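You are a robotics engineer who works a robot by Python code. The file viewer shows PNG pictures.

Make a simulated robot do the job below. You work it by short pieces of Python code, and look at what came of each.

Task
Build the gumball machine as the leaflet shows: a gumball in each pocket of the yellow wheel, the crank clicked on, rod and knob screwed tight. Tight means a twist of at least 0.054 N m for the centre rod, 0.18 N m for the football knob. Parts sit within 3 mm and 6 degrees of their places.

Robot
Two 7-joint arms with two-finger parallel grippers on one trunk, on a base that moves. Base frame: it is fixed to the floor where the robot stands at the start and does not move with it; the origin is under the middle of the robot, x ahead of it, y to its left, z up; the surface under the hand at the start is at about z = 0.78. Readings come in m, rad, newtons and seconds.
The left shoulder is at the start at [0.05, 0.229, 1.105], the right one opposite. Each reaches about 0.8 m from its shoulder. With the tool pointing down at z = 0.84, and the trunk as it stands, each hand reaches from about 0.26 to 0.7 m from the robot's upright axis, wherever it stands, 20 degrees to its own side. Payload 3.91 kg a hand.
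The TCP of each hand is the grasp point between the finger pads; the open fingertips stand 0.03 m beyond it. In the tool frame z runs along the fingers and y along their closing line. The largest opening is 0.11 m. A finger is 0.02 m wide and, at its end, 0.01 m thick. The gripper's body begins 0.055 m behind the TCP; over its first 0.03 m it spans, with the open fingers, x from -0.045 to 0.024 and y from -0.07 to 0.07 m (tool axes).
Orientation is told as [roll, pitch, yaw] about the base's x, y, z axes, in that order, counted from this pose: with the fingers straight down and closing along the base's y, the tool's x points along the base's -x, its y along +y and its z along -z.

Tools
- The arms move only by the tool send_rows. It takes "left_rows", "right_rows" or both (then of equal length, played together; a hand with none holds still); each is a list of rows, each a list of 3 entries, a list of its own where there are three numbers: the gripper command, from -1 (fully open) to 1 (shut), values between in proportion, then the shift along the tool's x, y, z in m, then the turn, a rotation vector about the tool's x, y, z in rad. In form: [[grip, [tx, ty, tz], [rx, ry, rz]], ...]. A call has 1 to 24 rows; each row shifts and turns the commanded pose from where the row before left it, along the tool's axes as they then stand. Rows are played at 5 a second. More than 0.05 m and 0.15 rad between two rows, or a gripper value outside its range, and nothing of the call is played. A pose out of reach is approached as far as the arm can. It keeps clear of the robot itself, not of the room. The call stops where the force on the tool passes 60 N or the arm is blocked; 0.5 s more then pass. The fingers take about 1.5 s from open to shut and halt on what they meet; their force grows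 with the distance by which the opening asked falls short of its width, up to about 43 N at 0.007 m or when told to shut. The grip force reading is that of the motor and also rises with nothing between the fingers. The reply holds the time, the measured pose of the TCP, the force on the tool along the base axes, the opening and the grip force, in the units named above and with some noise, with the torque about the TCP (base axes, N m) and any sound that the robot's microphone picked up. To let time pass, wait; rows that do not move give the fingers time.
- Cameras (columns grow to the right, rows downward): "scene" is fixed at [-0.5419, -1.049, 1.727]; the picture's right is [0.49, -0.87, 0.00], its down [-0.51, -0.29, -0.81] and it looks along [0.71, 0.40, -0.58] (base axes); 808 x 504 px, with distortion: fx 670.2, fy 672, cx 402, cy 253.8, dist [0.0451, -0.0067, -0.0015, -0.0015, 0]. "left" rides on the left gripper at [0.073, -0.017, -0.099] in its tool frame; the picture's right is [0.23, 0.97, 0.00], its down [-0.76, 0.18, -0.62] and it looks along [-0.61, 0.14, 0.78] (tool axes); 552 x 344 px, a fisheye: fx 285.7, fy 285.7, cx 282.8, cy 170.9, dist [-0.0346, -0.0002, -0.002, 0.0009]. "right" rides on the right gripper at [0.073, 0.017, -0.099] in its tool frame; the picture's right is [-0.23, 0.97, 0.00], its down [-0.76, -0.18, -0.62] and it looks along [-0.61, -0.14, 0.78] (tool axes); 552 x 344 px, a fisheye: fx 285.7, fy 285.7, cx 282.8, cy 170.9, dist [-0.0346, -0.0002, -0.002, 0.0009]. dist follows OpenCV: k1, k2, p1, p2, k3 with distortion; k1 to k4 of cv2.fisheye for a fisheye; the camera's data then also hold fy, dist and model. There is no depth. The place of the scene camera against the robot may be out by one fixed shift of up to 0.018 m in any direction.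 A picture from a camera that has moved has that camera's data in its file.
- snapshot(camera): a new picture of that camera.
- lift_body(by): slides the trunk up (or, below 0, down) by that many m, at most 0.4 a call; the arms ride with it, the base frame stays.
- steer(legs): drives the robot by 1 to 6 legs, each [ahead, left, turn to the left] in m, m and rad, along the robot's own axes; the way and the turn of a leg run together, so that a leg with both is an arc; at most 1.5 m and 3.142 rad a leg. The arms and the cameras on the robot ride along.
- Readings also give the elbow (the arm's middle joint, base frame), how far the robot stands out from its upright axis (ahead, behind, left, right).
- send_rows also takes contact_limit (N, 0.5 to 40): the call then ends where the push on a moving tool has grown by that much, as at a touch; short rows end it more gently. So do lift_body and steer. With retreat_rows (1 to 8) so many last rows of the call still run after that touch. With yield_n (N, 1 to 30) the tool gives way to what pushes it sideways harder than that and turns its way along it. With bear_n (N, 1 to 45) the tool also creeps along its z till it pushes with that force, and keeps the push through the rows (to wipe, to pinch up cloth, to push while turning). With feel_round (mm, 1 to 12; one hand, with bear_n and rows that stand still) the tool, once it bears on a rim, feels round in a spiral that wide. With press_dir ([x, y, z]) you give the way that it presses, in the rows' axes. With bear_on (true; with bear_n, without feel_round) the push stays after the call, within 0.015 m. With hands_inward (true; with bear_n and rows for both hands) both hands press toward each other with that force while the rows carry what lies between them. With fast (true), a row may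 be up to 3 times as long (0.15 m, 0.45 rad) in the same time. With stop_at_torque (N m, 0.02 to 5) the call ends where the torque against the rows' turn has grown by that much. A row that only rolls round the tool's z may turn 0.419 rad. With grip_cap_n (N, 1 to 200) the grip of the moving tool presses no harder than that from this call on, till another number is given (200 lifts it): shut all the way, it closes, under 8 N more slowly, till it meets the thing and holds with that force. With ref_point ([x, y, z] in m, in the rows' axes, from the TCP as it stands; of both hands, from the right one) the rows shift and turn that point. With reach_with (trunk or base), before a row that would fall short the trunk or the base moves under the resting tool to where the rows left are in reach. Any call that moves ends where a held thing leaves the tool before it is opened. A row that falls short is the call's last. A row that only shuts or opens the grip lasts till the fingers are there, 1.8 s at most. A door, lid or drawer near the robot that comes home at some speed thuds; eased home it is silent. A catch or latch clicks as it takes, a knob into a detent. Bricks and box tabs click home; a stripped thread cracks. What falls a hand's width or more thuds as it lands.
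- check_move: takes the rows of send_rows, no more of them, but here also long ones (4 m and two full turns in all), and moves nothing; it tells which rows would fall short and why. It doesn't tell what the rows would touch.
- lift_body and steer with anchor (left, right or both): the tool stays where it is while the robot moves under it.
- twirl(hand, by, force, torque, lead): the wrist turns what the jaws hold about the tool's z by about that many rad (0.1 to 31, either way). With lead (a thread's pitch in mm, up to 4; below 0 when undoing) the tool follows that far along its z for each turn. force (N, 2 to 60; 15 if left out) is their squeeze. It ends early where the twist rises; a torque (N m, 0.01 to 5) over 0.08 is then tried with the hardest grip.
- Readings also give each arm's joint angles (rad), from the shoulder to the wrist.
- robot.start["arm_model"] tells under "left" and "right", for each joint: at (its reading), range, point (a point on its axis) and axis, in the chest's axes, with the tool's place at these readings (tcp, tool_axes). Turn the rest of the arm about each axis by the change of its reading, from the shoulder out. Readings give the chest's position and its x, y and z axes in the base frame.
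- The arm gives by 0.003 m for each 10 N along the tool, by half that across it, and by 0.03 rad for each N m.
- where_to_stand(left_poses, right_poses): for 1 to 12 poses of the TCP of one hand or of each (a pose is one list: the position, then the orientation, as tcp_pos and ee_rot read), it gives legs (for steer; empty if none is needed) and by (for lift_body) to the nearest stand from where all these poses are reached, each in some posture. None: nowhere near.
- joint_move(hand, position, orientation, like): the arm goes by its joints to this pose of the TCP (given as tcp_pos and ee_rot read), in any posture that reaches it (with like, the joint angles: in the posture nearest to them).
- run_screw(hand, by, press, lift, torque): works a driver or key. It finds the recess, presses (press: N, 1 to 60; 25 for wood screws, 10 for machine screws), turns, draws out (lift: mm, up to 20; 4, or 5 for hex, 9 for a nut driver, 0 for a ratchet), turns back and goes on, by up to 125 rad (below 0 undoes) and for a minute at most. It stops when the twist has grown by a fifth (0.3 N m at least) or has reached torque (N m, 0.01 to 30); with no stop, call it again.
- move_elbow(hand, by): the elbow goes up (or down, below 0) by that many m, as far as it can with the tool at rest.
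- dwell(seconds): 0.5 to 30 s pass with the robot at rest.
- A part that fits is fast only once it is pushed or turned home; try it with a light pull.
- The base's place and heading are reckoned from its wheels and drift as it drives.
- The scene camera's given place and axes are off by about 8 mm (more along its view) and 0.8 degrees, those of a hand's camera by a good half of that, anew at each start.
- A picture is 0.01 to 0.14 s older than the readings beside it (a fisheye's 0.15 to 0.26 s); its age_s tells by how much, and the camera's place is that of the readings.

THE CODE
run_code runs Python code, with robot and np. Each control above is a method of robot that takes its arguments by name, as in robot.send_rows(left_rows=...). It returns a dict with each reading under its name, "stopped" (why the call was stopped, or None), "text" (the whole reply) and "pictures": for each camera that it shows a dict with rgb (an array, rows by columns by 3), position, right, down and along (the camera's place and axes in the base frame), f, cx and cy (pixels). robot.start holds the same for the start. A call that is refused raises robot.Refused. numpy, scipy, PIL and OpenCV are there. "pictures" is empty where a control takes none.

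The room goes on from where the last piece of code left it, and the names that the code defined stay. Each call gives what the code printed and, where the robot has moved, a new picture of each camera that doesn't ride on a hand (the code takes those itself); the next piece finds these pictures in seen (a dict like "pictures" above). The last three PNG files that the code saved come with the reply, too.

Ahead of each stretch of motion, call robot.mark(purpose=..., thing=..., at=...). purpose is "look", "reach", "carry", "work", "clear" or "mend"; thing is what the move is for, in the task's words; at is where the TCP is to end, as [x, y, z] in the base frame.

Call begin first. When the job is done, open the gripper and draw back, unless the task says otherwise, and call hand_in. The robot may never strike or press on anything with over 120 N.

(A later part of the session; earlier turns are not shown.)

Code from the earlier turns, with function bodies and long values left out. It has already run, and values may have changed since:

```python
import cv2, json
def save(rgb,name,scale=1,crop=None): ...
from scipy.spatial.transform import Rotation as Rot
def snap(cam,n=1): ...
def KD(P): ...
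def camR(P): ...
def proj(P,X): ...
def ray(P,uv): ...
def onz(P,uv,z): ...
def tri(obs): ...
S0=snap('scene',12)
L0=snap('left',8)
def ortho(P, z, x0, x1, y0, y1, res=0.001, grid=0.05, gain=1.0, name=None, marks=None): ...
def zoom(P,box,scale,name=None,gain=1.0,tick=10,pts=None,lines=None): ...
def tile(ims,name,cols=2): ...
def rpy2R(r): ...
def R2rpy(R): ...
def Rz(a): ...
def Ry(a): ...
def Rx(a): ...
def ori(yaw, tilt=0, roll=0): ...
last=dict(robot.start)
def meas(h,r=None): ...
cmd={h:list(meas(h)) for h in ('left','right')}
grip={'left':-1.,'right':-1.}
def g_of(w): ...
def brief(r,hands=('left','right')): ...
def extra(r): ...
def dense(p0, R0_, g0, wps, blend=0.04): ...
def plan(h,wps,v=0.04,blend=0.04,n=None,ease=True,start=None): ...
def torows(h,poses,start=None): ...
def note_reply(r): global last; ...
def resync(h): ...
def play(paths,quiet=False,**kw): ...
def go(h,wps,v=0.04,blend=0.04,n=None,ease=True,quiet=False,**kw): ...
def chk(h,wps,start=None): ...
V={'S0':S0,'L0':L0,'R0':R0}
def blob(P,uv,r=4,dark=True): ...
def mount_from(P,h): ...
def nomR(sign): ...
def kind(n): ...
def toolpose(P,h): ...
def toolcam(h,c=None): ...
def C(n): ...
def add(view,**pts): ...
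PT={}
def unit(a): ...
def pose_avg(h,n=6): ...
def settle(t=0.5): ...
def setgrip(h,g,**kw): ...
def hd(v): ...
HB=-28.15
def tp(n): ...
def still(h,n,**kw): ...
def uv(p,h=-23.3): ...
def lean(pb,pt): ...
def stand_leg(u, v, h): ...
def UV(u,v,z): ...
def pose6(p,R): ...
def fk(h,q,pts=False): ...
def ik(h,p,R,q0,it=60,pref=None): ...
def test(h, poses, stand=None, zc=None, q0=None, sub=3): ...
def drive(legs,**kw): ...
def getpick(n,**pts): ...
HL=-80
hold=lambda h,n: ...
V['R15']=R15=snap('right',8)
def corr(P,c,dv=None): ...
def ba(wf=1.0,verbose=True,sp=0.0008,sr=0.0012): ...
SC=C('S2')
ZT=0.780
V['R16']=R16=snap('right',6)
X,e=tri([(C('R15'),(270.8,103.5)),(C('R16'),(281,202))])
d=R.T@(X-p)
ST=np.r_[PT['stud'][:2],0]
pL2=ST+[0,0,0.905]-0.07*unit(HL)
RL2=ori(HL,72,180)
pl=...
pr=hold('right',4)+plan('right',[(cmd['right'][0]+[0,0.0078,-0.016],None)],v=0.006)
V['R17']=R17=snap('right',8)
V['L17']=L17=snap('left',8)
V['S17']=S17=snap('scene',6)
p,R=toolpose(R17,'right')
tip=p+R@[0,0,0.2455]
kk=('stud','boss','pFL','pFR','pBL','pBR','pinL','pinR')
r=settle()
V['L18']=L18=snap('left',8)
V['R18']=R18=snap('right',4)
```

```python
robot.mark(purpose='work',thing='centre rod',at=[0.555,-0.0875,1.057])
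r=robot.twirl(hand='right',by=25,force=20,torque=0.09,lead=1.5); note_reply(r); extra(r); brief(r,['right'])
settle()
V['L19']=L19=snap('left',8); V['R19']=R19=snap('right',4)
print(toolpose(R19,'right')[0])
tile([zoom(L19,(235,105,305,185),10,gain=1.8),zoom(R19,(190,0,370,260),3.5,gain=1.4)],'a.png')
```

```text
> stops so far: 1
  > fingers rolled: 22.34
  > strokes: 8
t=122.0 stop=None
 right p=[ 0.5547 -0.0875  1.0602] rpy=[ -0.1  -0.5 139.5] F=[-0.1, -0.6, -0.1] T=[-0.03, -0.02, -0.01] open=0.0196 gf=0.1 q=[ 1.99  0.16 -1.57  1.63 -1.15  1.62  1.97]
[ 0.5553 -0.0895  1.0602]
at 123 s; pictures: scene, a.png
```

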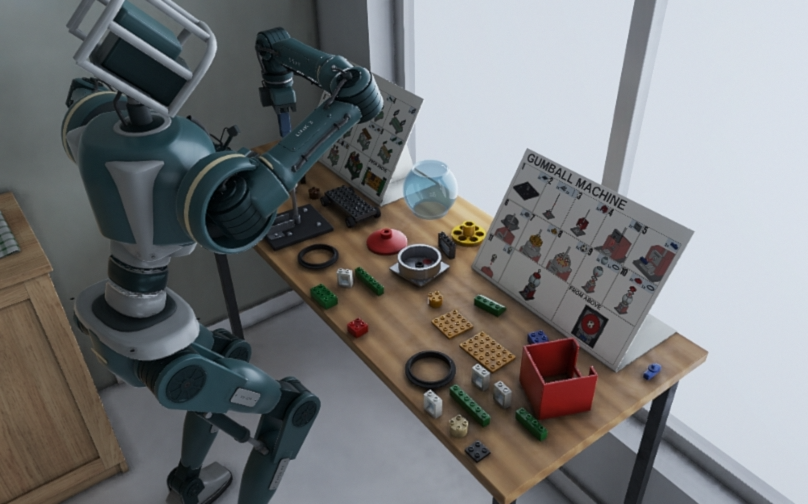

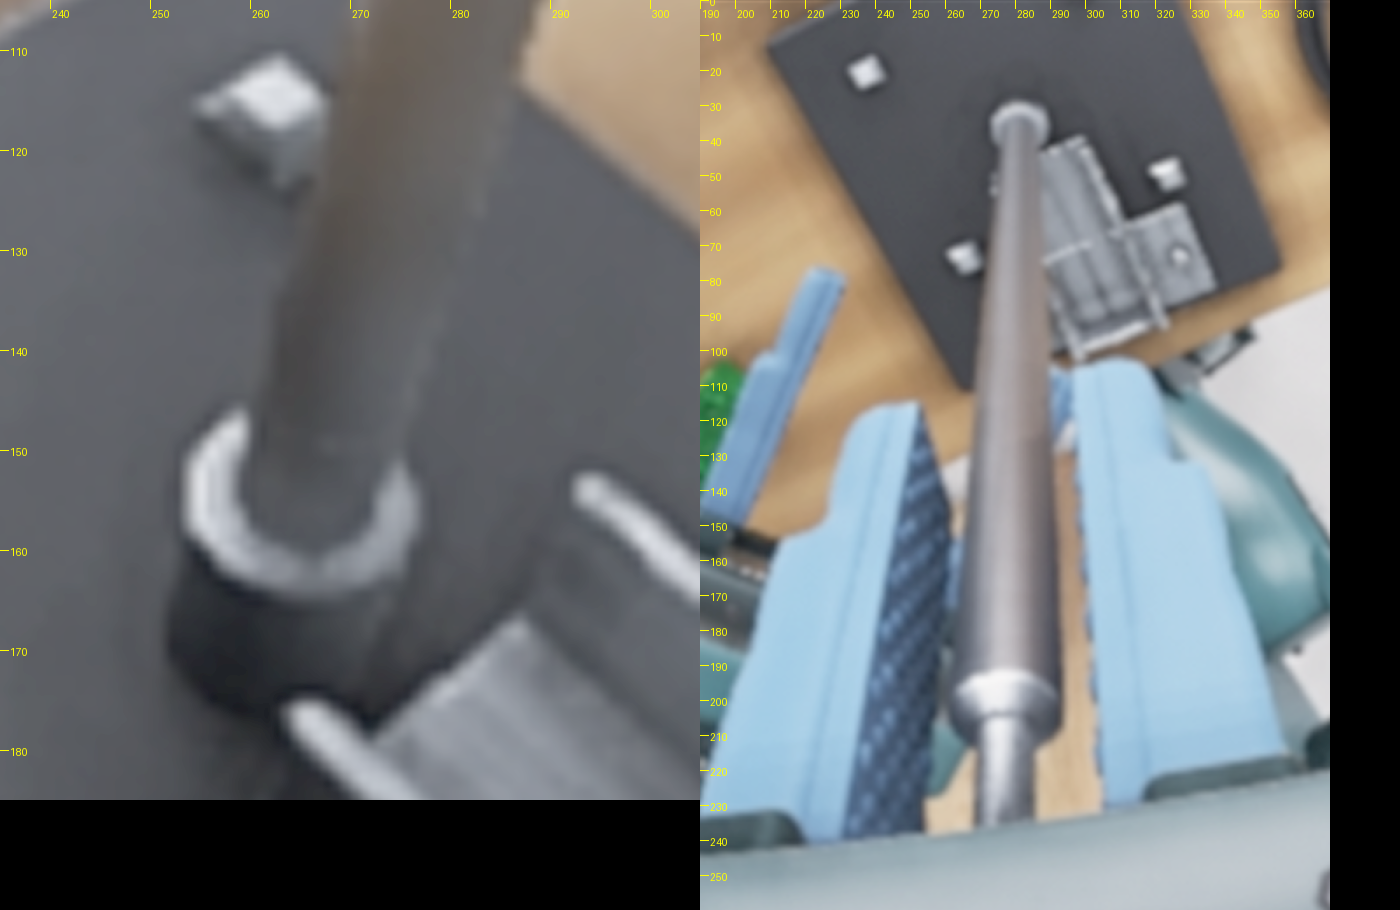

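```python
print(r['text']); print({k:v for k,v in r.items() if not k.startswith(('left','right','text','pictures'))})
def circ(c,rad,z=None,n=40):
    a=np.linspace(0,2*np.pi,n); return np.c_[c[0]+rad*np.cos(a),c[1]+rad*np.sin(a),np.full(n,c[2] if z is None else z)]
add('R19',pBL=(237.5,20.5),pFL=(265.3,73.5),pFR=(323.5,49.5),boss=(281.3,35.5),pinR=(327.3,73))
ba(wf=0.7,verbose=False)
B=PT['boss']; print(B,PT['stud'])
tile([zoom(L19,(245,135,285,175),18,gain=1.8,lines=[proj(C('L17'),circ(B,0.009)),proj(C('L17'),circ(B,0.0058))]),zoom(L19,(245,135,285,175),18,gain=1.8),zoom(L18,(245,135,285,175),18,gain=1.8,lines=[proj(C('L17'),circ(B,0.0058,B[2]+0.005))])],'a.png')
```

```text
time_s: 122.0
left_tcp_pos: [0.5429, -0.0175, 0.9044]
left_ee_rot: [-0.01, 1.254, 1.737]
left_wrist_force: [0.3, 0.3, -0.5]
left_mean force: [0.07, -0.35, 0.21]
left_wrist_torque: [0.0, 0.01, -0.01]
left_opening: 0.0604
left_grip_force: 0.1
left_joint angles: [1.312, 1.279, -1.876, 2.349, -0.068, 0.023, -1.974]
left_elbow: [0.4409, 0.4295, 1.0665]
right_tcp_pos: [0.5547, -0.0875, 1.0602]
right_ee_rot: [-0.001, -0.008, 2.434]
right_wrist_force: [-0.1, -0.6, -0.1]
right_mean force: [-0.01, -0.01, 0.23]
right_wrist_torque: [-0.03, -0.02, -0.01]
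right_opening: 0.0196
right_grip_force: 0.1
right_joint angles: [1.991, 0.164, -1.566, 1.632, -1.147, 1.616, 1.97]
right_elbow: [0.4459, -0.3706, 1.2317]
trunk travel left (down, up): [-0.321, 0.182]
robot x, y, heading: [0.1795, -0.0454, -0.215]
stands out: [0.46, 0.295, 0.584, 0.309]
chest position: [0.1784, -0.0436, 1.1017]
chest axes: [[0.9772, -0.2123, 0.0], [0.2123, 0.9772, 0.0], [0.0, 0.0, 1.0]]
stops so far: 1
fingers rolled: 22.34
strokes: 8
{'stopped': None, 'time_s': 122.0, 'trunk travel left (down, up)': [-0.321, 0.182], 'robot x, y, heading': [0.1795, -0.0454, -0.215], 'stands out': [0.46, 0.295, 0.584, 0.309], 'chest position': [0.1784, -0.0436, 1.1017], 'chest axes': [[0.9772, -0.2123, 0.0], [0.2123, 0.9772, 0.0], [0.0, 0.0, 1.0]], 'stops so far': 1, 'fingers rolled': 22.34, 'strokes': 8}
rms 0.38434490456122455
[ 0.5554 -0.0879  0.8117] [ 0.5553 -0.0877  0.8238]
at 123 s; pictures: a.png
```

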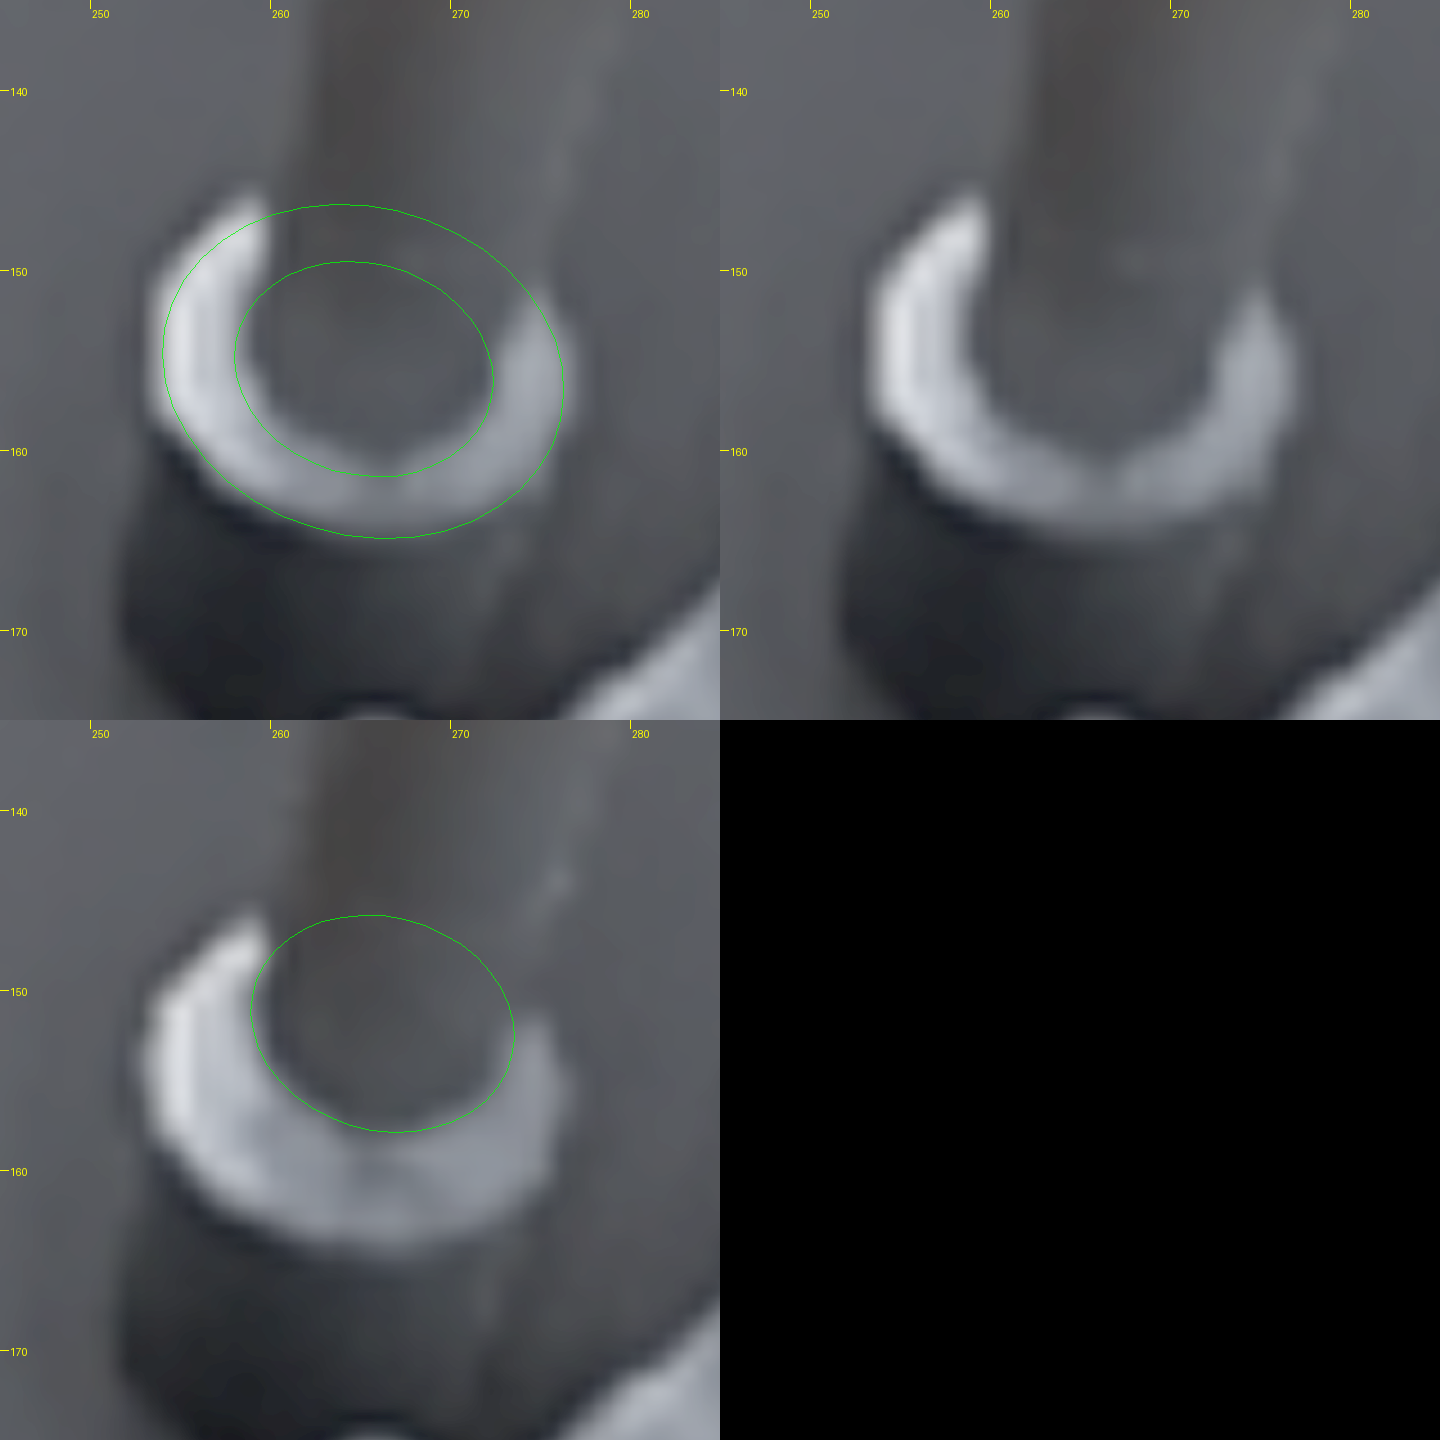

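```python
r=robot.twirl(hand='right',by=15,force=20,torque=0.09,lead=1.0); note_reply(r); extra(r); brief(r,['right'])
settle()
V['L20']=L20=snap('left',8); V['R20']=R20=snap('right',4)
print(toolpose(R20,'right')[0])
tile([zoom(L20,(245,135,285,175),18,gain=1.8,lines=[proj(C('L17'),circ(B,0.009)),proj(C('L17'),circ(B,0.0058))]),zoom(R20,(190,0,370,260),2.8,gain=1.4)],'a.png')
```

```text
> stops so far: 1
  > fingers rolled: 2.339
  > strokes: 3
  > stopped: the twist at the wrist rose to the torque asked for
t=142.9 stop=the twist at the wrist rose to the torque asked for
 right p=[ 0.555  -0.088   1.0589] rpy=[  -0.1   -0.3 -142.8] F=[0.0, 0.7, -1.0] T=[-0.01, -0.01, 0.05] open=0.0196 gf=0.1 q=[ 1.85  0.15 -1.41  1.63 -1.28  1.76  0.67]
[ 0.5553 -0.0868  1.0598]
at 143 s; pictures: scene, a.png
```

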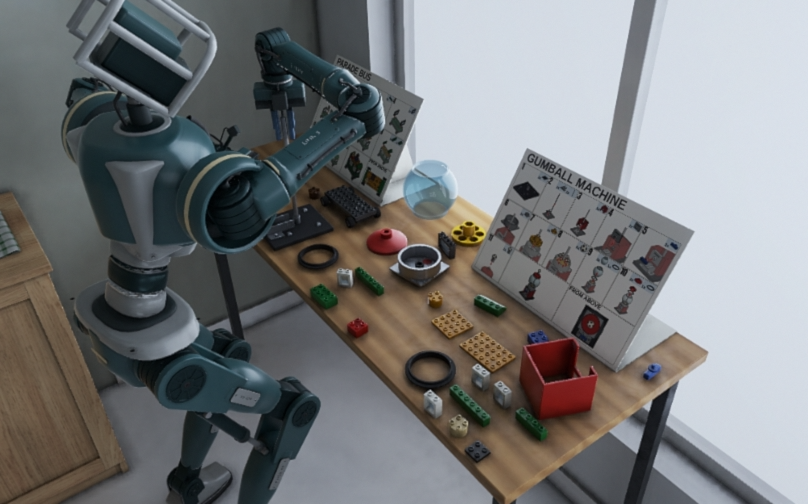

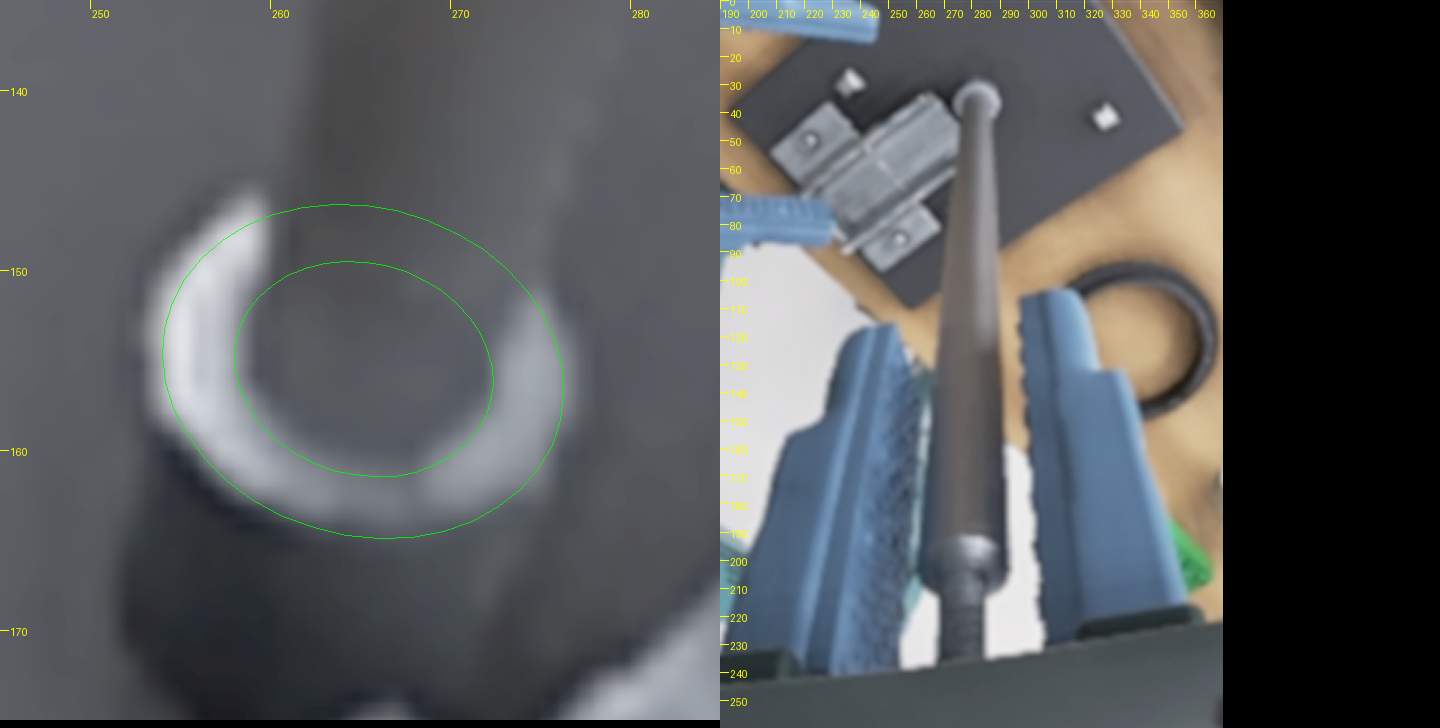

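```python
SC=C('S2')
d=np.abs(L20['rgb'].astype(float)-L17['rgb']).mean(2); print('plate shift',cv2.phaseCorrelate(L17['rgb'][160:235,280:335].mean(2),L20['rgb'][160:235,280:335].mean(2)))
bot=onz(SC,[(519,380),(538,419.3),(590,409.8)],ZT); print(uv(bot),np.linalg.norm(bot[0]-bot[1]),np.linalg.norm(bot[2]-bot[1]))
for z in (0.87,0.875,0.88):
    top=onz(SC,[(523,345.5),(544,384.8),(597.5,374.7),(572.5,337.3)],z); print(z,uv(top),[round(np.linalg.norm(top[i]-top[i-1]),4) for i in range(4)],hd(top[2]-top[1]),hd(top[3]-top[0]),hd(top[0]-top[1])-90)
print('notch',uv(onz(SC,[(578,345.5),(591.5,365.5)],0.875)))
print('crank',uv(onz(SC,[(654.3,367.3)],0.795)),uv(onz(SC,[(645.5,376)],0.785)))
for k,px in dict(tNR=(505,502),tFR=(708.5,352.5),leafR=(616,371),leafRback=(678,332)).items(): print(k,uv(onz(SC,px,ZT))[0])
S20=snap('scene',16); V['S20']=S20
zoom(S20,(635,355,670,390),30,'a.png',gain=1.5,tick=5)
ortho(SC,0.79,0.05,0.70,-1.15,-0.55,0.0006,name='b.png',gain=1.3)
```

```text
plate shift ((0.004180032858656091, 0.32147401814587795), 0.9785474854047518)
[[ 0.6124 -0.5885  0.78  ]
 [ 0.5716 -0.6766  0.78  ]
 [ 0.6617 -0.718   0.78  ]] 0.09706018327008537 0.09917609895309158
0.87 [[ 0.6115 -0.5888  0.87  ]
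 [ 0.5708 -0.6788  0.87  ]
 [ 0.6609 -0.7184  0.87  ]
 [ 0.6989 -0.6289  0.87  ]] [np.float64(0.0961), np.float64(0.0987), np.float64(0.0984), np.float64(0.0972)] -47.03433346161684 -47.94060916069641 -47.65589120551315
0.875 [[ 0.6074 -0.5923  0.875 ]
 [ 0.5669 -0.6817  0.875 ]
 [ 0.6565 -0.7211  0.875 ]
 [ 0.6943 -0.6322  0.875 ]] [np.float64(0.0956), np.float64(0.0981), np.float64(0.0978), np.float64(0.0966)] -47.03433346161686 -47.940609160696255 -47.65589120551314
0.88 [[ 0.6033 -0.5958  0.88  ]
 [ 0.563  -0.6846  0.88  ]
 [ 0.6521 -0.7238  0.88  ]
 [ 0.6896 -0.6354  0.88  ]] [np.float64(0.095), np.float64(0.0975), np.float64(0.0972), np.float64(0.096)] -47.03433346161689 -47.940609160696326 -47.65589120551318
notch [[ 0.6856 -0.6527  0.875 ]
 [ 0.6655 -0.7004  0.875 ]]
crank [[ 0.8269 -0.73    0.795 ]] [[ 0.8046 -0.7291  0.785 ]]
tNR [ 0.409  -0.7606  0.78  ]
tFR [ 0.9589 -0.7617  0.78  ]
leafR [ 0.776  -0.6847  0.78  ]
leafRback [ 0.9636 -0.6905  0.78  ]
at 143 s; pictures: a.png, b.png
```

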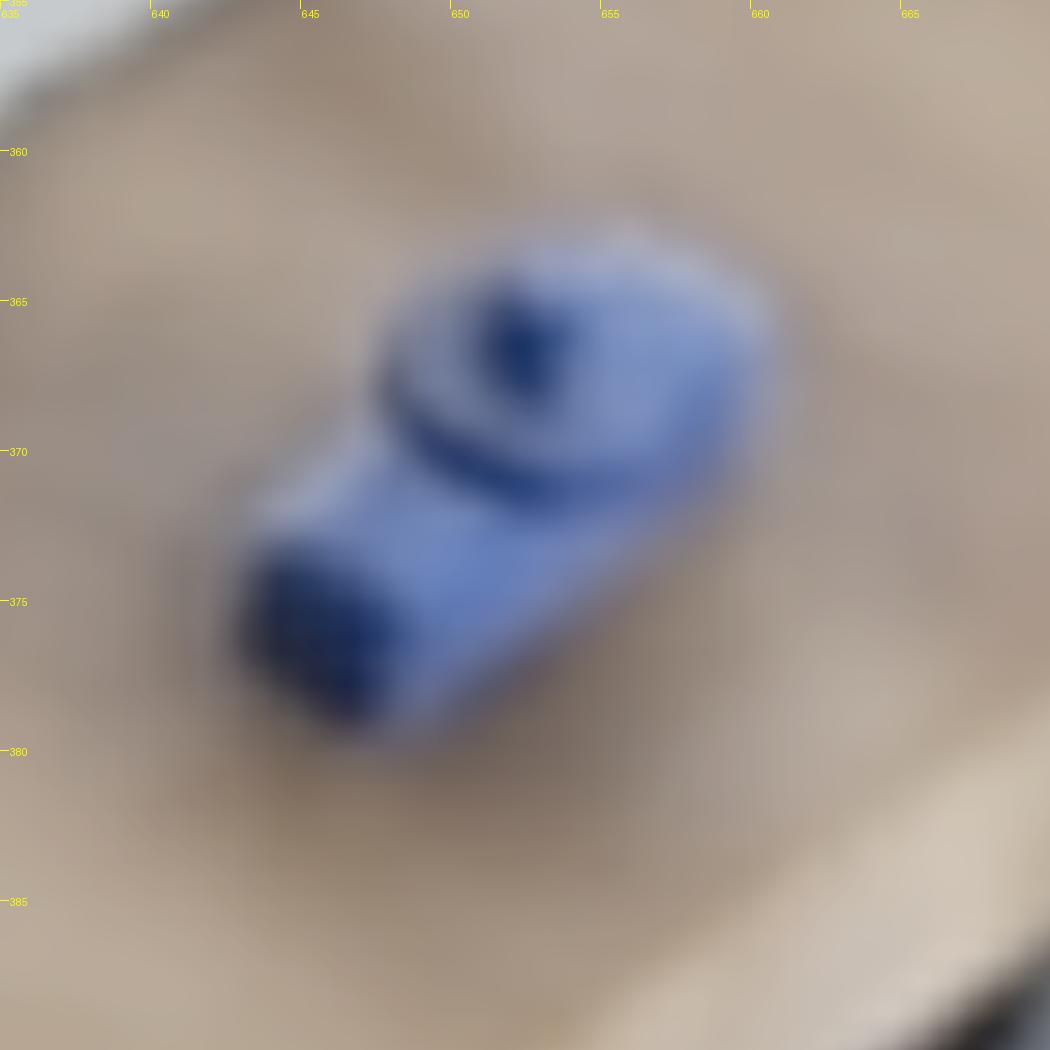

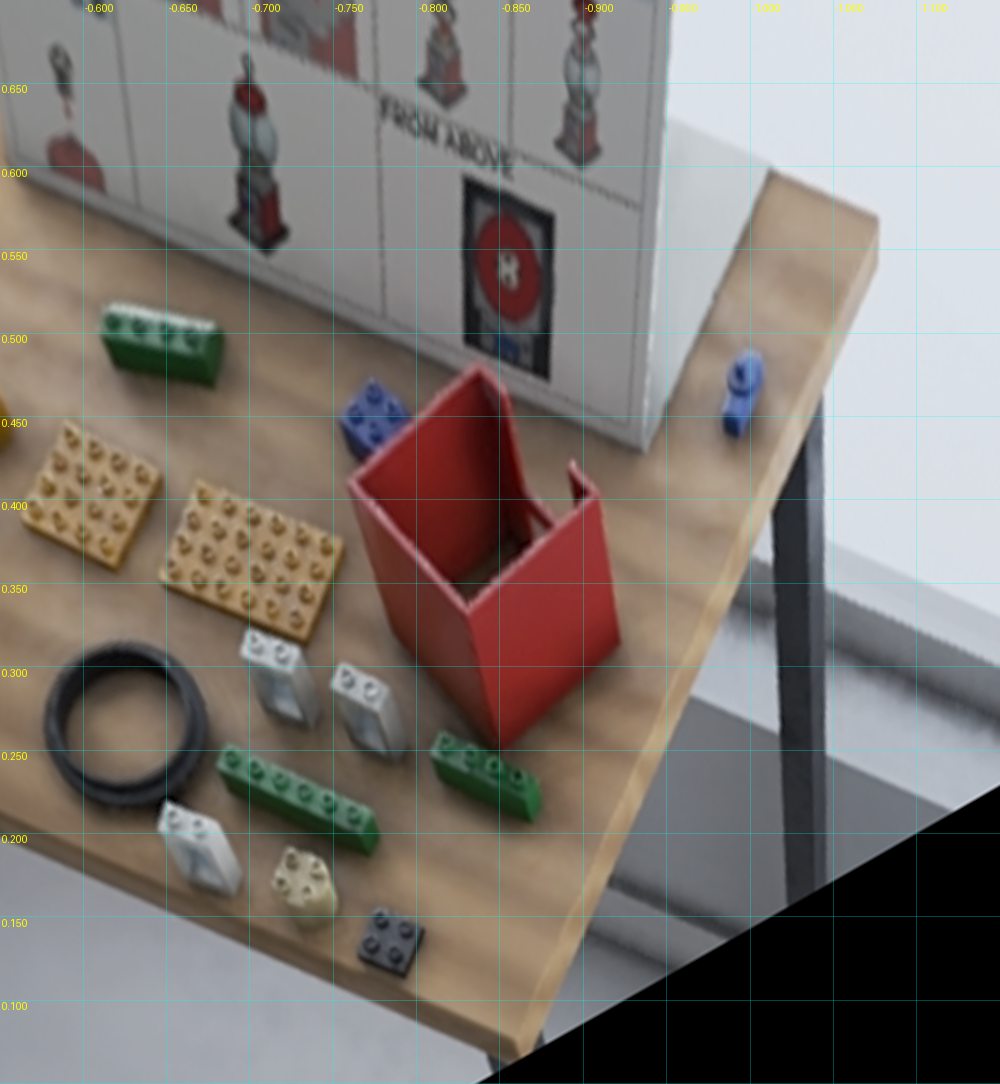

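```python
def boxlines(p,R,lo,hi):
    c=[p+R@np.array([x,y,z]) for x in (lo[0],hi[0]) for y in (lo[1],hi[1]) for z in (lo[2],hi[2])]
    E=[(0,1),(2,3),(4,5),(6,7),(0,2),(1,3),(4,6),(5,7),(0,4),(1,5),(2,6),(3,7)]
    return [np.linspace(c[a],c[b],6) for a,b in E]
def gl(P,p,R,boxes): return [proj(P,l) for lo,hi in boxes for l in boxlines(p,R,lo,hi)]
BX=[((-0.02,-0.058,-0.115),(0.024,0.058,-0.06)),((-0.045,-0.015,-0.115),(-0.02,0.015,-0.065))]
p,R=toolpose(R20,'right'); p3,R3_=toolpose(V['R3'],'right'); p0_,R0_=toolpose(L0,'left')
p19,R19_=toolpose(R19,'right')
tile([zoom(S20,(240,25,330,145),7,gain=1.7),zoom(S20,(240,25,330,145),7,gain=1.7,lines=gl(SC,p,R,BX)),zoom(V['S3'],(365,205,455,325),7,gain=1.7,lines=gl(SC,p3,R3_,BX)),zoom(S0,(135,5,225,125),7,gain=1.7,lines=gl(SC,p0_,R0_,BX+[((0.06,-0.032,-0.125),(0.095,-0.002,-0.09))]))],'a.png')
zoom(R15,(300,0,460,70),8,'b.png',gain=1.5,lines=gl(C('R15'),*tp('L15'),BX))
```

```text
at 143 s; pictures: a.png, b.png
```

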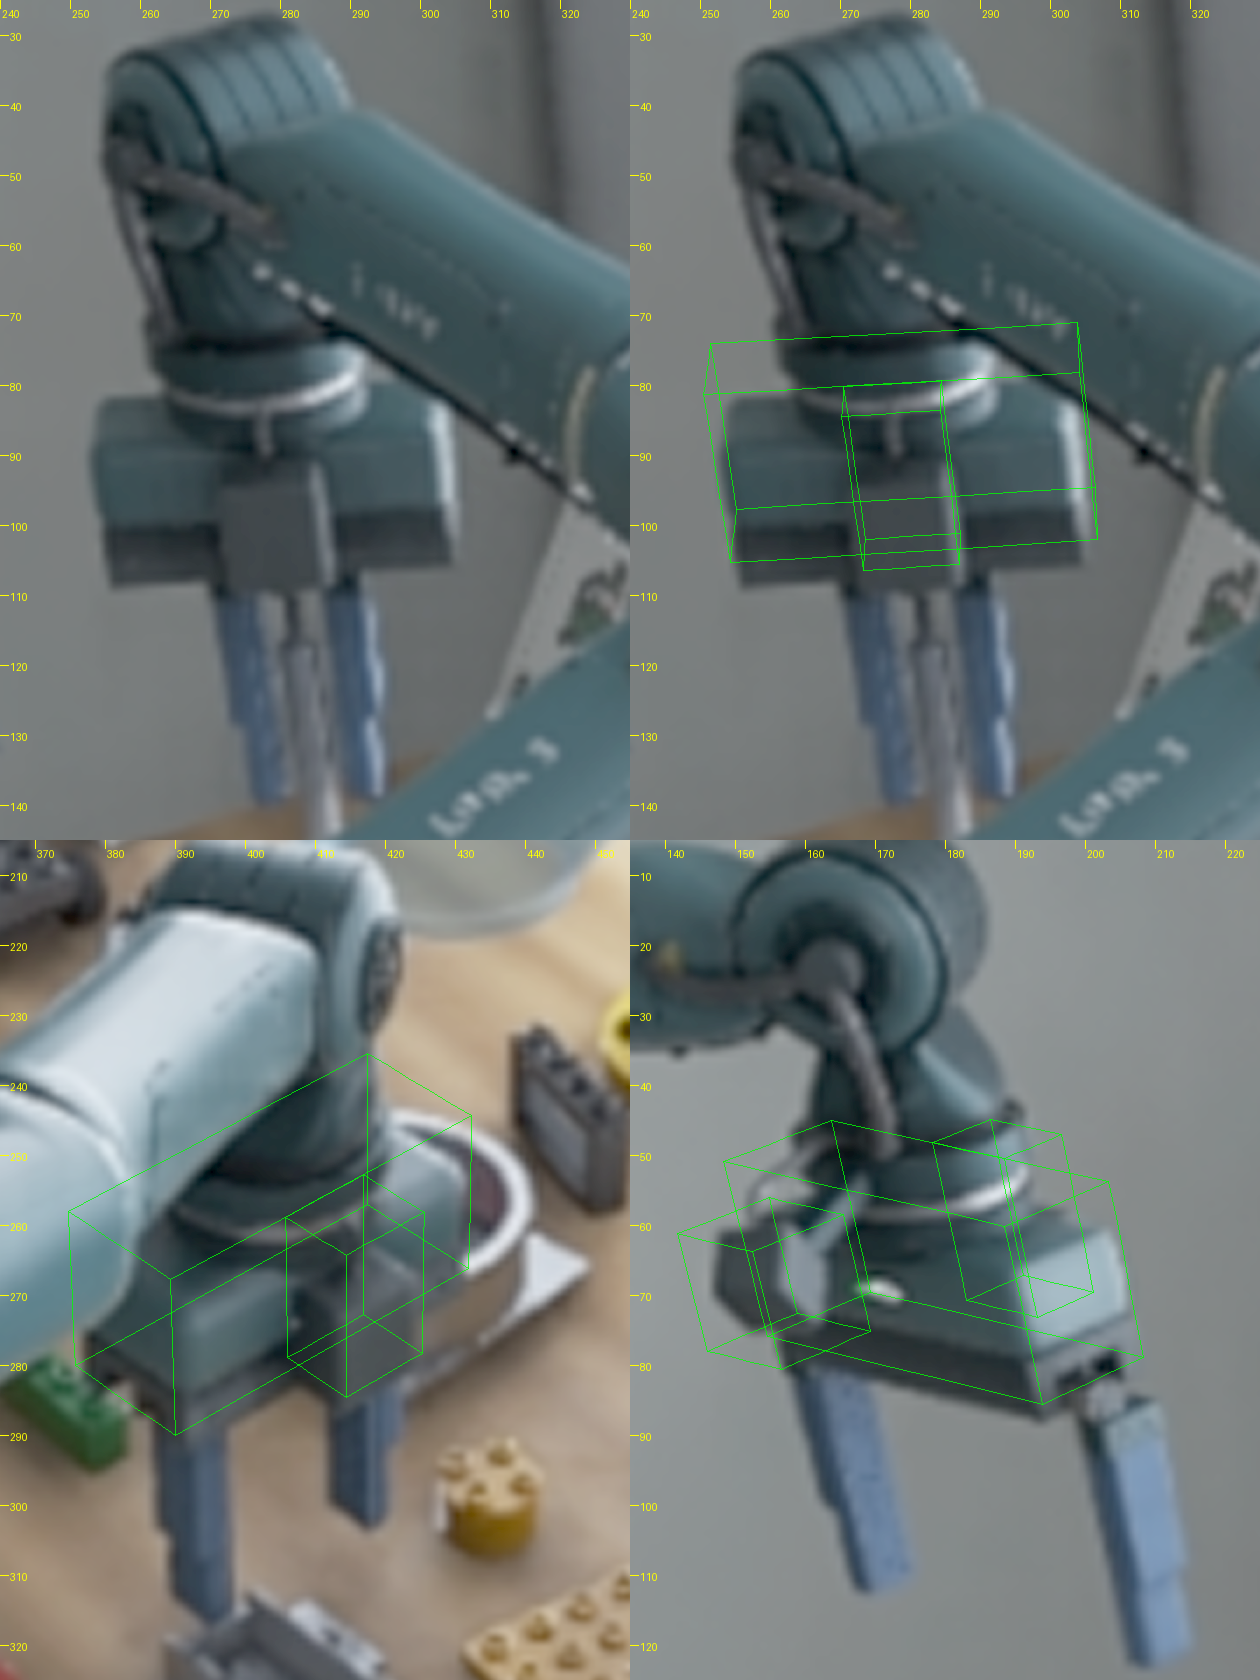

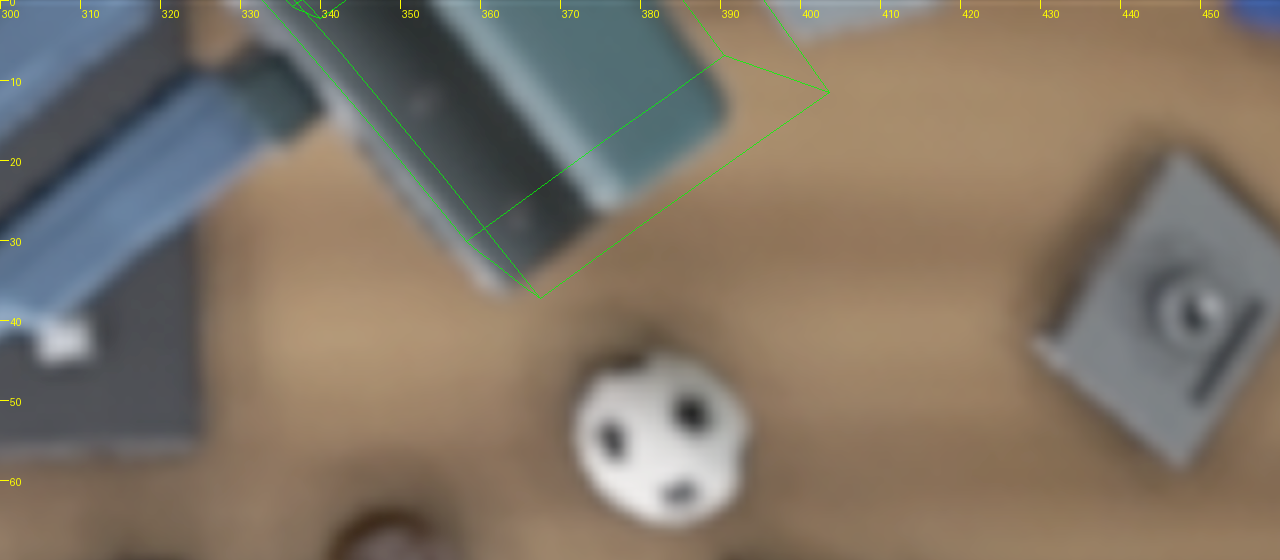

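```python
def boxpts(lo,hi,s=0.008):
    g=[np.linspace(lo[i],hi[i],max(2,int((hi[i]-lo[i])/s)+1)) for i in range(3)]
    return np.array(np.meshgrid(*g)).reshape(3,-1).T
def handpts(h,w):
    sg=-1 if h=='left' else 1
    P={'body':boxpts((-0.024,-0.058,-0.102),(0.024,0.058,-0.055)),'block':boxpts((-0.045,-0.018,-0.1),(-0.02,0.018,-0.056)),
       'cam':np.r_[boxpts((0.058,sg*0.017-0.018,-0.125),(0.097,sg*0.017+0.018,-0.085)),boxpts((0.02,sg*0.01-0.01,-0.13),(0.07,sg*0.01+0.01,-0.11))]}
    P['fing']=np.concatenate([boxpts((-0.01,min(s*w/2,s*(w/2+t)),z0),(0.01,max(s*w/2,s*(w/2+t)),z1),0.003) for s in (-1,1) for t,z0,z1 in ((0.01,0.005,0.03),(0.015,-0.055,0.005))])
    a=np.linspace(0,2*np.pi,24,endpoint=False)
    P['wrist']=np.array([(0.038*np.cos(t),0.038*np.sin(t),z) for t in a for z in np.arange(-0.22,-0.099,0.01)])
    return P
ROD=np.r_[PT['boss'][:2],1.097]
def d_rod(X): return np.hypot(np.hypot(X[:,0]-ROD[0],X[:,1]-ROD[1]),np.clip(X[:,2]-ROD[2],0,None))-0.006
def d_leaf(X):
    U=uv(X); out=[]
    for v0,v1 in ((-0.688,-0.262),(0.092,0.516)):
        du=U[:,0]-0.774; dz=U[:,2]-0.78; s=du*0.5+dz*0.866; n=-du*0.866+dz*0.5
        ds=np.maximum(np.maximum(-s,s-0.305),0); dv=np.maximum(np.maximum(v0-U[:,1],U[:,1]-v1),0)
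        d=np.sqrt(ds**2+dv**2+n**2); d=np.where((ds==0)&(dv==0),n,d); out.append(d)
    return np.minimum(*out)
def clear(h,p,R,w,fs=None):
    fs=fs or {'rod':d_rod,'leaf':d_leaf,'table':lambda X:X[:,2]-0.78}
    s=''
    for n,f in fs.items():
        s+=' | '+n+': '+' '.join('%s %.0f'%(k,1000*f(p+P@R.T).min()) for k,P in handpts(h,w).items())
    print(s)
HC=UV(0.636,-0.654,0.87); HH=-47.5
def hgrip(Cc,Hh,tilt=18):
    # pinch on the wall at the right hand of heading Hh, near its rear end; Cc: centre of the top rim
    R=ori(Hh,tilt); tip=Cc-0.024*unit(Hh)-0.047*unit(Hh+90)+[0,0,-0.025]
    return tip-0.03*R[:,2],R
pg,Rg=hgrip(HC,HH); pp,Rp=hgrip(np.r_[ROD[:2],0.881],HB+180)
clear('left',pg,Rg,0.03); clear('left',pp,Rp,0.003); clear('left',pp,Rp,0.02)
Rc=ori(-23.3,42); pc=UV(0.832,-0.73,0.789)-0.03*Rc[:,2]; clear('right',pc,Rc,0.04)
Rv=ori(-23.3,32); pv=UV(0.68,-0.47,1.0)
qL0=[2.25,0.43,-1.87,1.54,-0.96,1.61,-2.11]; qR0=[2.1,0.84,-1.6,1.76,-1.15,1.85,-2.17]
for st in ((0.20,-0.47,-38.3),(0.19,-0.47,-43.3)):
    q=test('left',[(pv,Rv),(pg-0.06*Rg[:,2],Rg),(pg,Rg),(pg+[0,0,0.1],Rg)],st,q0=qL0)
    test('right',[(pc-0.08*Rc[:,2],Rc),(pc,Rc)],st,q0=qR0)
for st in ((0.12,0.0,-23.3),(0.16,0.03,-15)):
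    test('left',[(pp+[-0.1,0.15,0.32],ori(50,18)),(pp+[0,0,0.32],Rp),(pp+[0,0,0.15],Rp),(pp,Rp)],st,q0=qL0,sub=6)
```

```text
| rod: body 741 block 796 cam 766 fing 779 wrist 751 | leaf: body 214 block 216 cam 300 fing 174 wrist 255 | table: body 138 block 153 cam 144 fing 62 wrist 177
 | rod: body 22 block 24 cam 92 fing 32 wrist 37 | leaf: body 202 block 248 cam 139 fing 204 wrist 202 | table: body 149 block 164 cam 155 fing 73 wrist 188
 | rod: body 22 block 24 cam 92 fing 25 wrist 37 | leaf: body 202 block 248 cam 139 fing 204 wrist 202 | table: body 149 block 164 cam 155 fing 73 wrist 188
 | rod: body 825 block 872 cam 835 fing 857 wrist 834 | leaf: body 28 block 33 cam 82 fing 7 wrist 71 | table: body 56 block 86 cam 30 fing 2 wrist 80
left [ 0.439 -0.701  1.   ] q [ 2.01  0.59 -1.86  2.07 -1.82  1.45 -1.4 ] err 0.0mm 0.0deg elbow [ 0.58 -0.17  1.21]
left [ 0.256 -0.846  0.931] q [ 1.79 -0.02 -1.76  1.66 -1.69  1.35 -1.59] err 0.0mm 0.0deg elbow [ 0.59 -0.37  1.17]
left [ 0.268 -0.859  0.874] q [ 1.63 -0.04 -1.79  1.57 -1.84  1.32 -1.63] err 0.0mm 0.0deg elbow [ 0.6  -0.37  1.12]
left [ 0.268 -0.859  0.974] q [ 1.86 -0.03 -1.71  1.57 -1.6   1.39 -1.69] err 0.0mm 0.0deg elbow [ 0.59 -0.37  1.19]
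right [ 0.408 -0.97   0.871] q [ 1.53  0.57 -1.81  1.61 -2.28  0.86 -2.03] err 0.0mm 0.0deg elbow [ 0.41 -0.92  1.09]
right [ 0.457 -0.992  0.811] q [ 1.44  0.39 -1.86  1.24 -2.24  0.68 -2.12] err 0.0mm 0.0deg elbow [ 0.44 -0.88  1.06]
left [ 0.439 -0.701  1.   ] q [ 2.01  0.71 -1.87  2.11 -1.84  1.49 -1.39] err 0.0mm 0.0deg elbow [ 0.59 -0.17  1.21]
left [ 0.256 -0.846  0.931] q [ 1.79  0.08 -1.77  1.72 -1.69  1.35 -1.56] err 0.0mm 0.0deg elbow [ 0.6  -0.37  1.17]
left [ 0.268 -0.859  0.874] q [ 1.64  0.07 -1.8   1.63 -1.84  1.32 -1.59] err 0.0mm 0.0deg elbow [ 0.61 -0.38  1.12]
left [ 0.268 -0.859  0.974] q [ 1.87  0.08 -1.73  1.63 -1.6   1.39 -1.66] err 0.0mm 0.0deg elbow [ 0.6  -0.37  1.19]
right [ 0.408 -0.97   0.871] q [ 1.55  0.41 -1.84  1.45 -2.2   0.8  -2.1 ] err 0.0mm 0.0deg elbow [ 0.4  -0.9   1.09]
right [ 0.457 -0.992  0.811] q [ 1.44  0.2  -1.89  1.05 -2.1   0.62 -2.26] err 0.0mm 0.0deg elbow [ 0.43 -0.85  1.06]
left [0.507 0.088 1.205] q [ 2.81  0.89 -2.05  1.97 -0.96  1.99 -0.96] err 3.4mm 1.0deg elbow [0.25 0.46 1.3 ]
left [ 0.607 -0.062  1.205] q [ 2.41  0.32 -2.24  1.03 -0.6   1.99  0.47] err 6.7mm 2.0deg elbow [0.38 0.31 1.32]
left [ 0.607 -0.062  1.035] q [ 2.07  0.55 -1.99  1.43 -0.93  1.74  0.7 ] err 0.0mm 0.0deg elbow [0.41 0.38 1.23]
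left [ 0.607 -0.062  0.885] q [ 1.68  0.6  -1.87  1.49 -1.24  1.57  0.76] err 0.0mm 0.0deg elbow [0.44 0.39 1.13]
left [0.507 0.088 1.205] q [ 2.69  0.74 -1.85  1.97 -0.88  1.95 -0.88] err 0.0mm 0.0deg elbow [0.26 0.47 1.32]
left [ 0.607 -0.062  1.205] q [ 2.39  0.16 -2.11  1.04 -0.55  1.99  0.54] err 2.1mm 0.6deg elbow [0.39 0.33 1.32]
left [ 0.607 -0.062  1.035] q [ 2.07  0.34 -1.95  1.44 -0.87  1.69  0.75] err 0.0mm 0.0deg elbow [0.43 0.39 1.24]
left [ 0.607 -0.062  0.885] q [ 1.69  0.38 -1.87  1.5  -1.2   1.54  0.82] err 0.0mm 0.0deg elbow [0.45 0.4  1.13]
at 143 s; pictures: none, as the robot has not moved
```

```python
def chest():
    A=np.array(last['chest axes']).T; return np.array(last['chest position']),hd(A[:,0])
def sync_snap(h):
    # commanded pose from the mean of the reading and the camera's place
    p,R=meas(h); p2,R2=toolpose(robot.snapshot(camera=h)['pictures'][h],h)
    cmd[h]=[(p+p2)/2,R@Rot.from_rotvec(0.5*Rot.from_matrix(R.T@R2).as_rotvec()).as_matrix()]
    grip[h]=g_of(last[h+'_opening']) if last[h+'_grip_force']<3 else grip[h]
sync_snap('right')
print(last['chest axes'])
c,th=chest(); th=np.degrees(last['robot x, y, heading'][2]); print(c,th)
def REL(a,l,z):
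    c=np.array(last['chest position']); th=np.degrees(last['robot x, y, heading'][2]); return np.r_[(c+a*unit(th)+l*unit(th+90))[:2],z]
p0=cmd['right'][0]
wr=[(p0+[0,0,0.0],None,g_of(0.036)),(p0+[0,0,0.10],None,g_of(0.036)),(REL(0.40,-0.15,1.16),ori(-70)),(REL(0.38,-0.30,1.10),ori(th+10,10))]
wl=[(cmd['left'][0]+[0,0.03,0.08],ori(-85,55,180),g_of(0.05)),(REL(0.40,0.19,1.10),ori(55,0)),(REL(0.42,0.14,1.16),ori(th+15,10),g_of(0.04))]
chk('left',wl); chk('right',wr)
pl=plan('left',wl,v=0.045,blend=0.06); pr=plan('right',wr[1:],v=0.045,blend=0.025)
print(len(pl),len(pr))
def minclear(h,path,f):
    return np.round([1000*min(f(p+P@R.T).min() for P in handpts(h,0.055*(1-g)).values()) for p,R,g in path])
print(minclear('left',pl,d_rod)); print(minclear('right',pr,d_rod))
test('left',[(w[0],w[1]) for w in wl],sub=6)
```

```text
[[0.9772, -0.2123, 0.0], [0.2123, 0.9772, 0.0], [0.0, 0.0, 1.0]]
[ 0.1784 -0.0436  1.1017] -12.3185925953127
every row is in reach
every row is in reach
20 22
[ 47.  57.  66.  73.  79.  86.  93.  96.  96.  96.  97.  97.  98. 103. 106.  99.  93.  89.  86.  85.]
[  5.   9.  28.  29.  41.  58.  77.  98. 117. 134. 149. 164. 170. 180. 194. 205. 217. 231. 248. 265. 274. 278.]
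left [0.543 0.012 0.985] q [ 1.64  1.37 -1.68  2.42 -1.26  0.61 -0.4 ] err 0.0mm 0.0deg elbow [0.21 0.57 1.11]
left [0.61  0.057 1.1  ] q [ 2.26  0.79 -1.82  1.85 -1.04  1.68 -0.94] err 0.0mm 0.0deg elbow [0.33 0.5  1.25]
left [0.619 0.004 1.16 ] q [ 2.37  0.59 -1.8   1.72 -1.06  1.68 -1.81] err 0.0mm 0.0deg elbow [0.34 0.46 1.29]
at 143 s; pictures: scene
```

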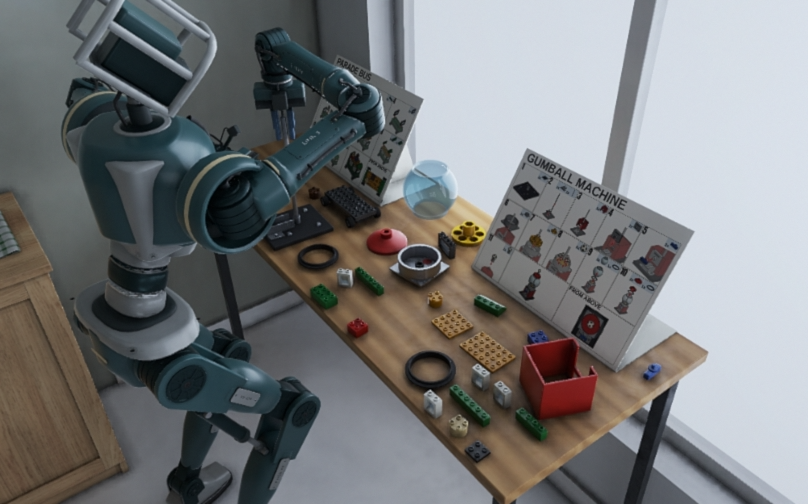

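```python
robot.mark(purpose='clear',thing='centre rod',at=list(wr[-1][0]))
r=play({'left':hold('left',2)+pl,'right':pr})
def drive(legs,**kw):
    c0=np.array(last['chest position']); A0=np.array(last['chest axes']).T
    r=robot.steer(legs=legs,**kw); note_reply(r); extra(r)
    c1=np.array(r['chest position']); A1=np.array(r['chest axes']).T; Q=Rz(hd(A1[:,0])-hd(A0[:,0]))
    for h in cmd:
        cmd[h]=[Q@(cmd[h][0]-[c0[0],c0[1],0])+[c1[0],c1[1],0],Q@cmd[h][1]]
    b1=r['robot x, y, heading']
    brief(r); print('base',b1,uv([b1[0],b1[1],0])[0],np.degrees(b1[2]),'chest',r['chest position'],r['stands out'])
    for h in cmd:
        p,R=meas(h); print('  err',h,np.round((p-cmd[h][0])*1000,1),np.round(np.degrees(Rot.from_matrix(R@cmd[h][1].T).as_rotvec()),2))
    return r
if not r['stopped'] and last['left_tcp_pos'][2]>1.15:
    robot.mark(purpose='reach',thing='red housing',at=list(pg))
    r=drive([stand_leg(0.19,-0.45,-38.3)])
    settle()
    V['L21']=L21=snap('left',8); V['R21']=R21=snap('right',8)
    zoom(L21,(0,0,552,344),2.8,'a.png',tick=20,pts=proj(C('L21'),[PT[k] for k in PT]))
    zoom(R21,(0,0,552,344),2.8,'b.png',tick=20,pts=proj(C('R21'),[PT[k] for k in PT]))
```

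```text
> left joints allow a turn about the tool's z of: [1.222, -5.236]
  > right joints allow a turn about the tool's z of: [5.411, -0.524]
  > stops so far: 1
t=150.6 stop=None
 left p=[0.6151 0.0032 1.16  ] rpy=[  0.4 -10.    2.5] F=[-0.5, 1.2, 0.1] T=[0.0, 0.0, -0.01] open=0.0404 gf=0.0 q=[ 2.24  0.61 -1.61  1.72 -1.15  1.79 -1.75]
 right p=[ 0.4867 -0.4174  1.0983] rpy=[ -0.1 -10.   -2.6] F=[-0.2, 0.3, -0.3] T=[-0.01, 0.03, 0.0] open=0.0356 gf=0.1 q=[ 2.06  1.2  -1.49  2.03 -1.28  1.83 -2.44]
  err left [-3.5 -0.4  0. ] [ 0.4  -0.01 -0.09]
  err right [ 1.1  0.4 -1.7] [-0.06  0.03 -0.27]
  > stops so far: 1
t=155.5 stop=None
 left p=[ 0.4078 -0.6444  1.1601] rpy=[  0.3 -10.  -23.9] F=[0.1, -0.3, 0.0] T=[0.0, 0.03, 0.0] open=0.0404 gf=0.0 q=[ 2.23  0.61 -1.61  1.72 -1.15  1.79 -1.74]
 right p=[ 0.1026 -0.9598  1.0991] rpy=[ -0.2  -9.9 -29. ] F=[0.0, -0.1, 0.0] T=[0.02, -0.02, 0.04] open=0.0356 gf=0.1 q=[ 2.06  1.2  -1.49  2.03 -1.28  1.83 -2.44]
base [-0.0061, -0.4938, -0.675] [ 0.1897 -0.4559  0.    ] -38.674651171330574 chest [-0.0047, -0.4902, 1.1012] [0.455, 0.295, 0.451, 0.575]
  err left [-2.6 -0.2  0.1] [ 0.3  -0.16 -0.02]
  err right [-0.8  2.2 -0.9] [-0.11  0.16 -0.27]
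at 156 s; pictures: scene, a.png, b.png
```

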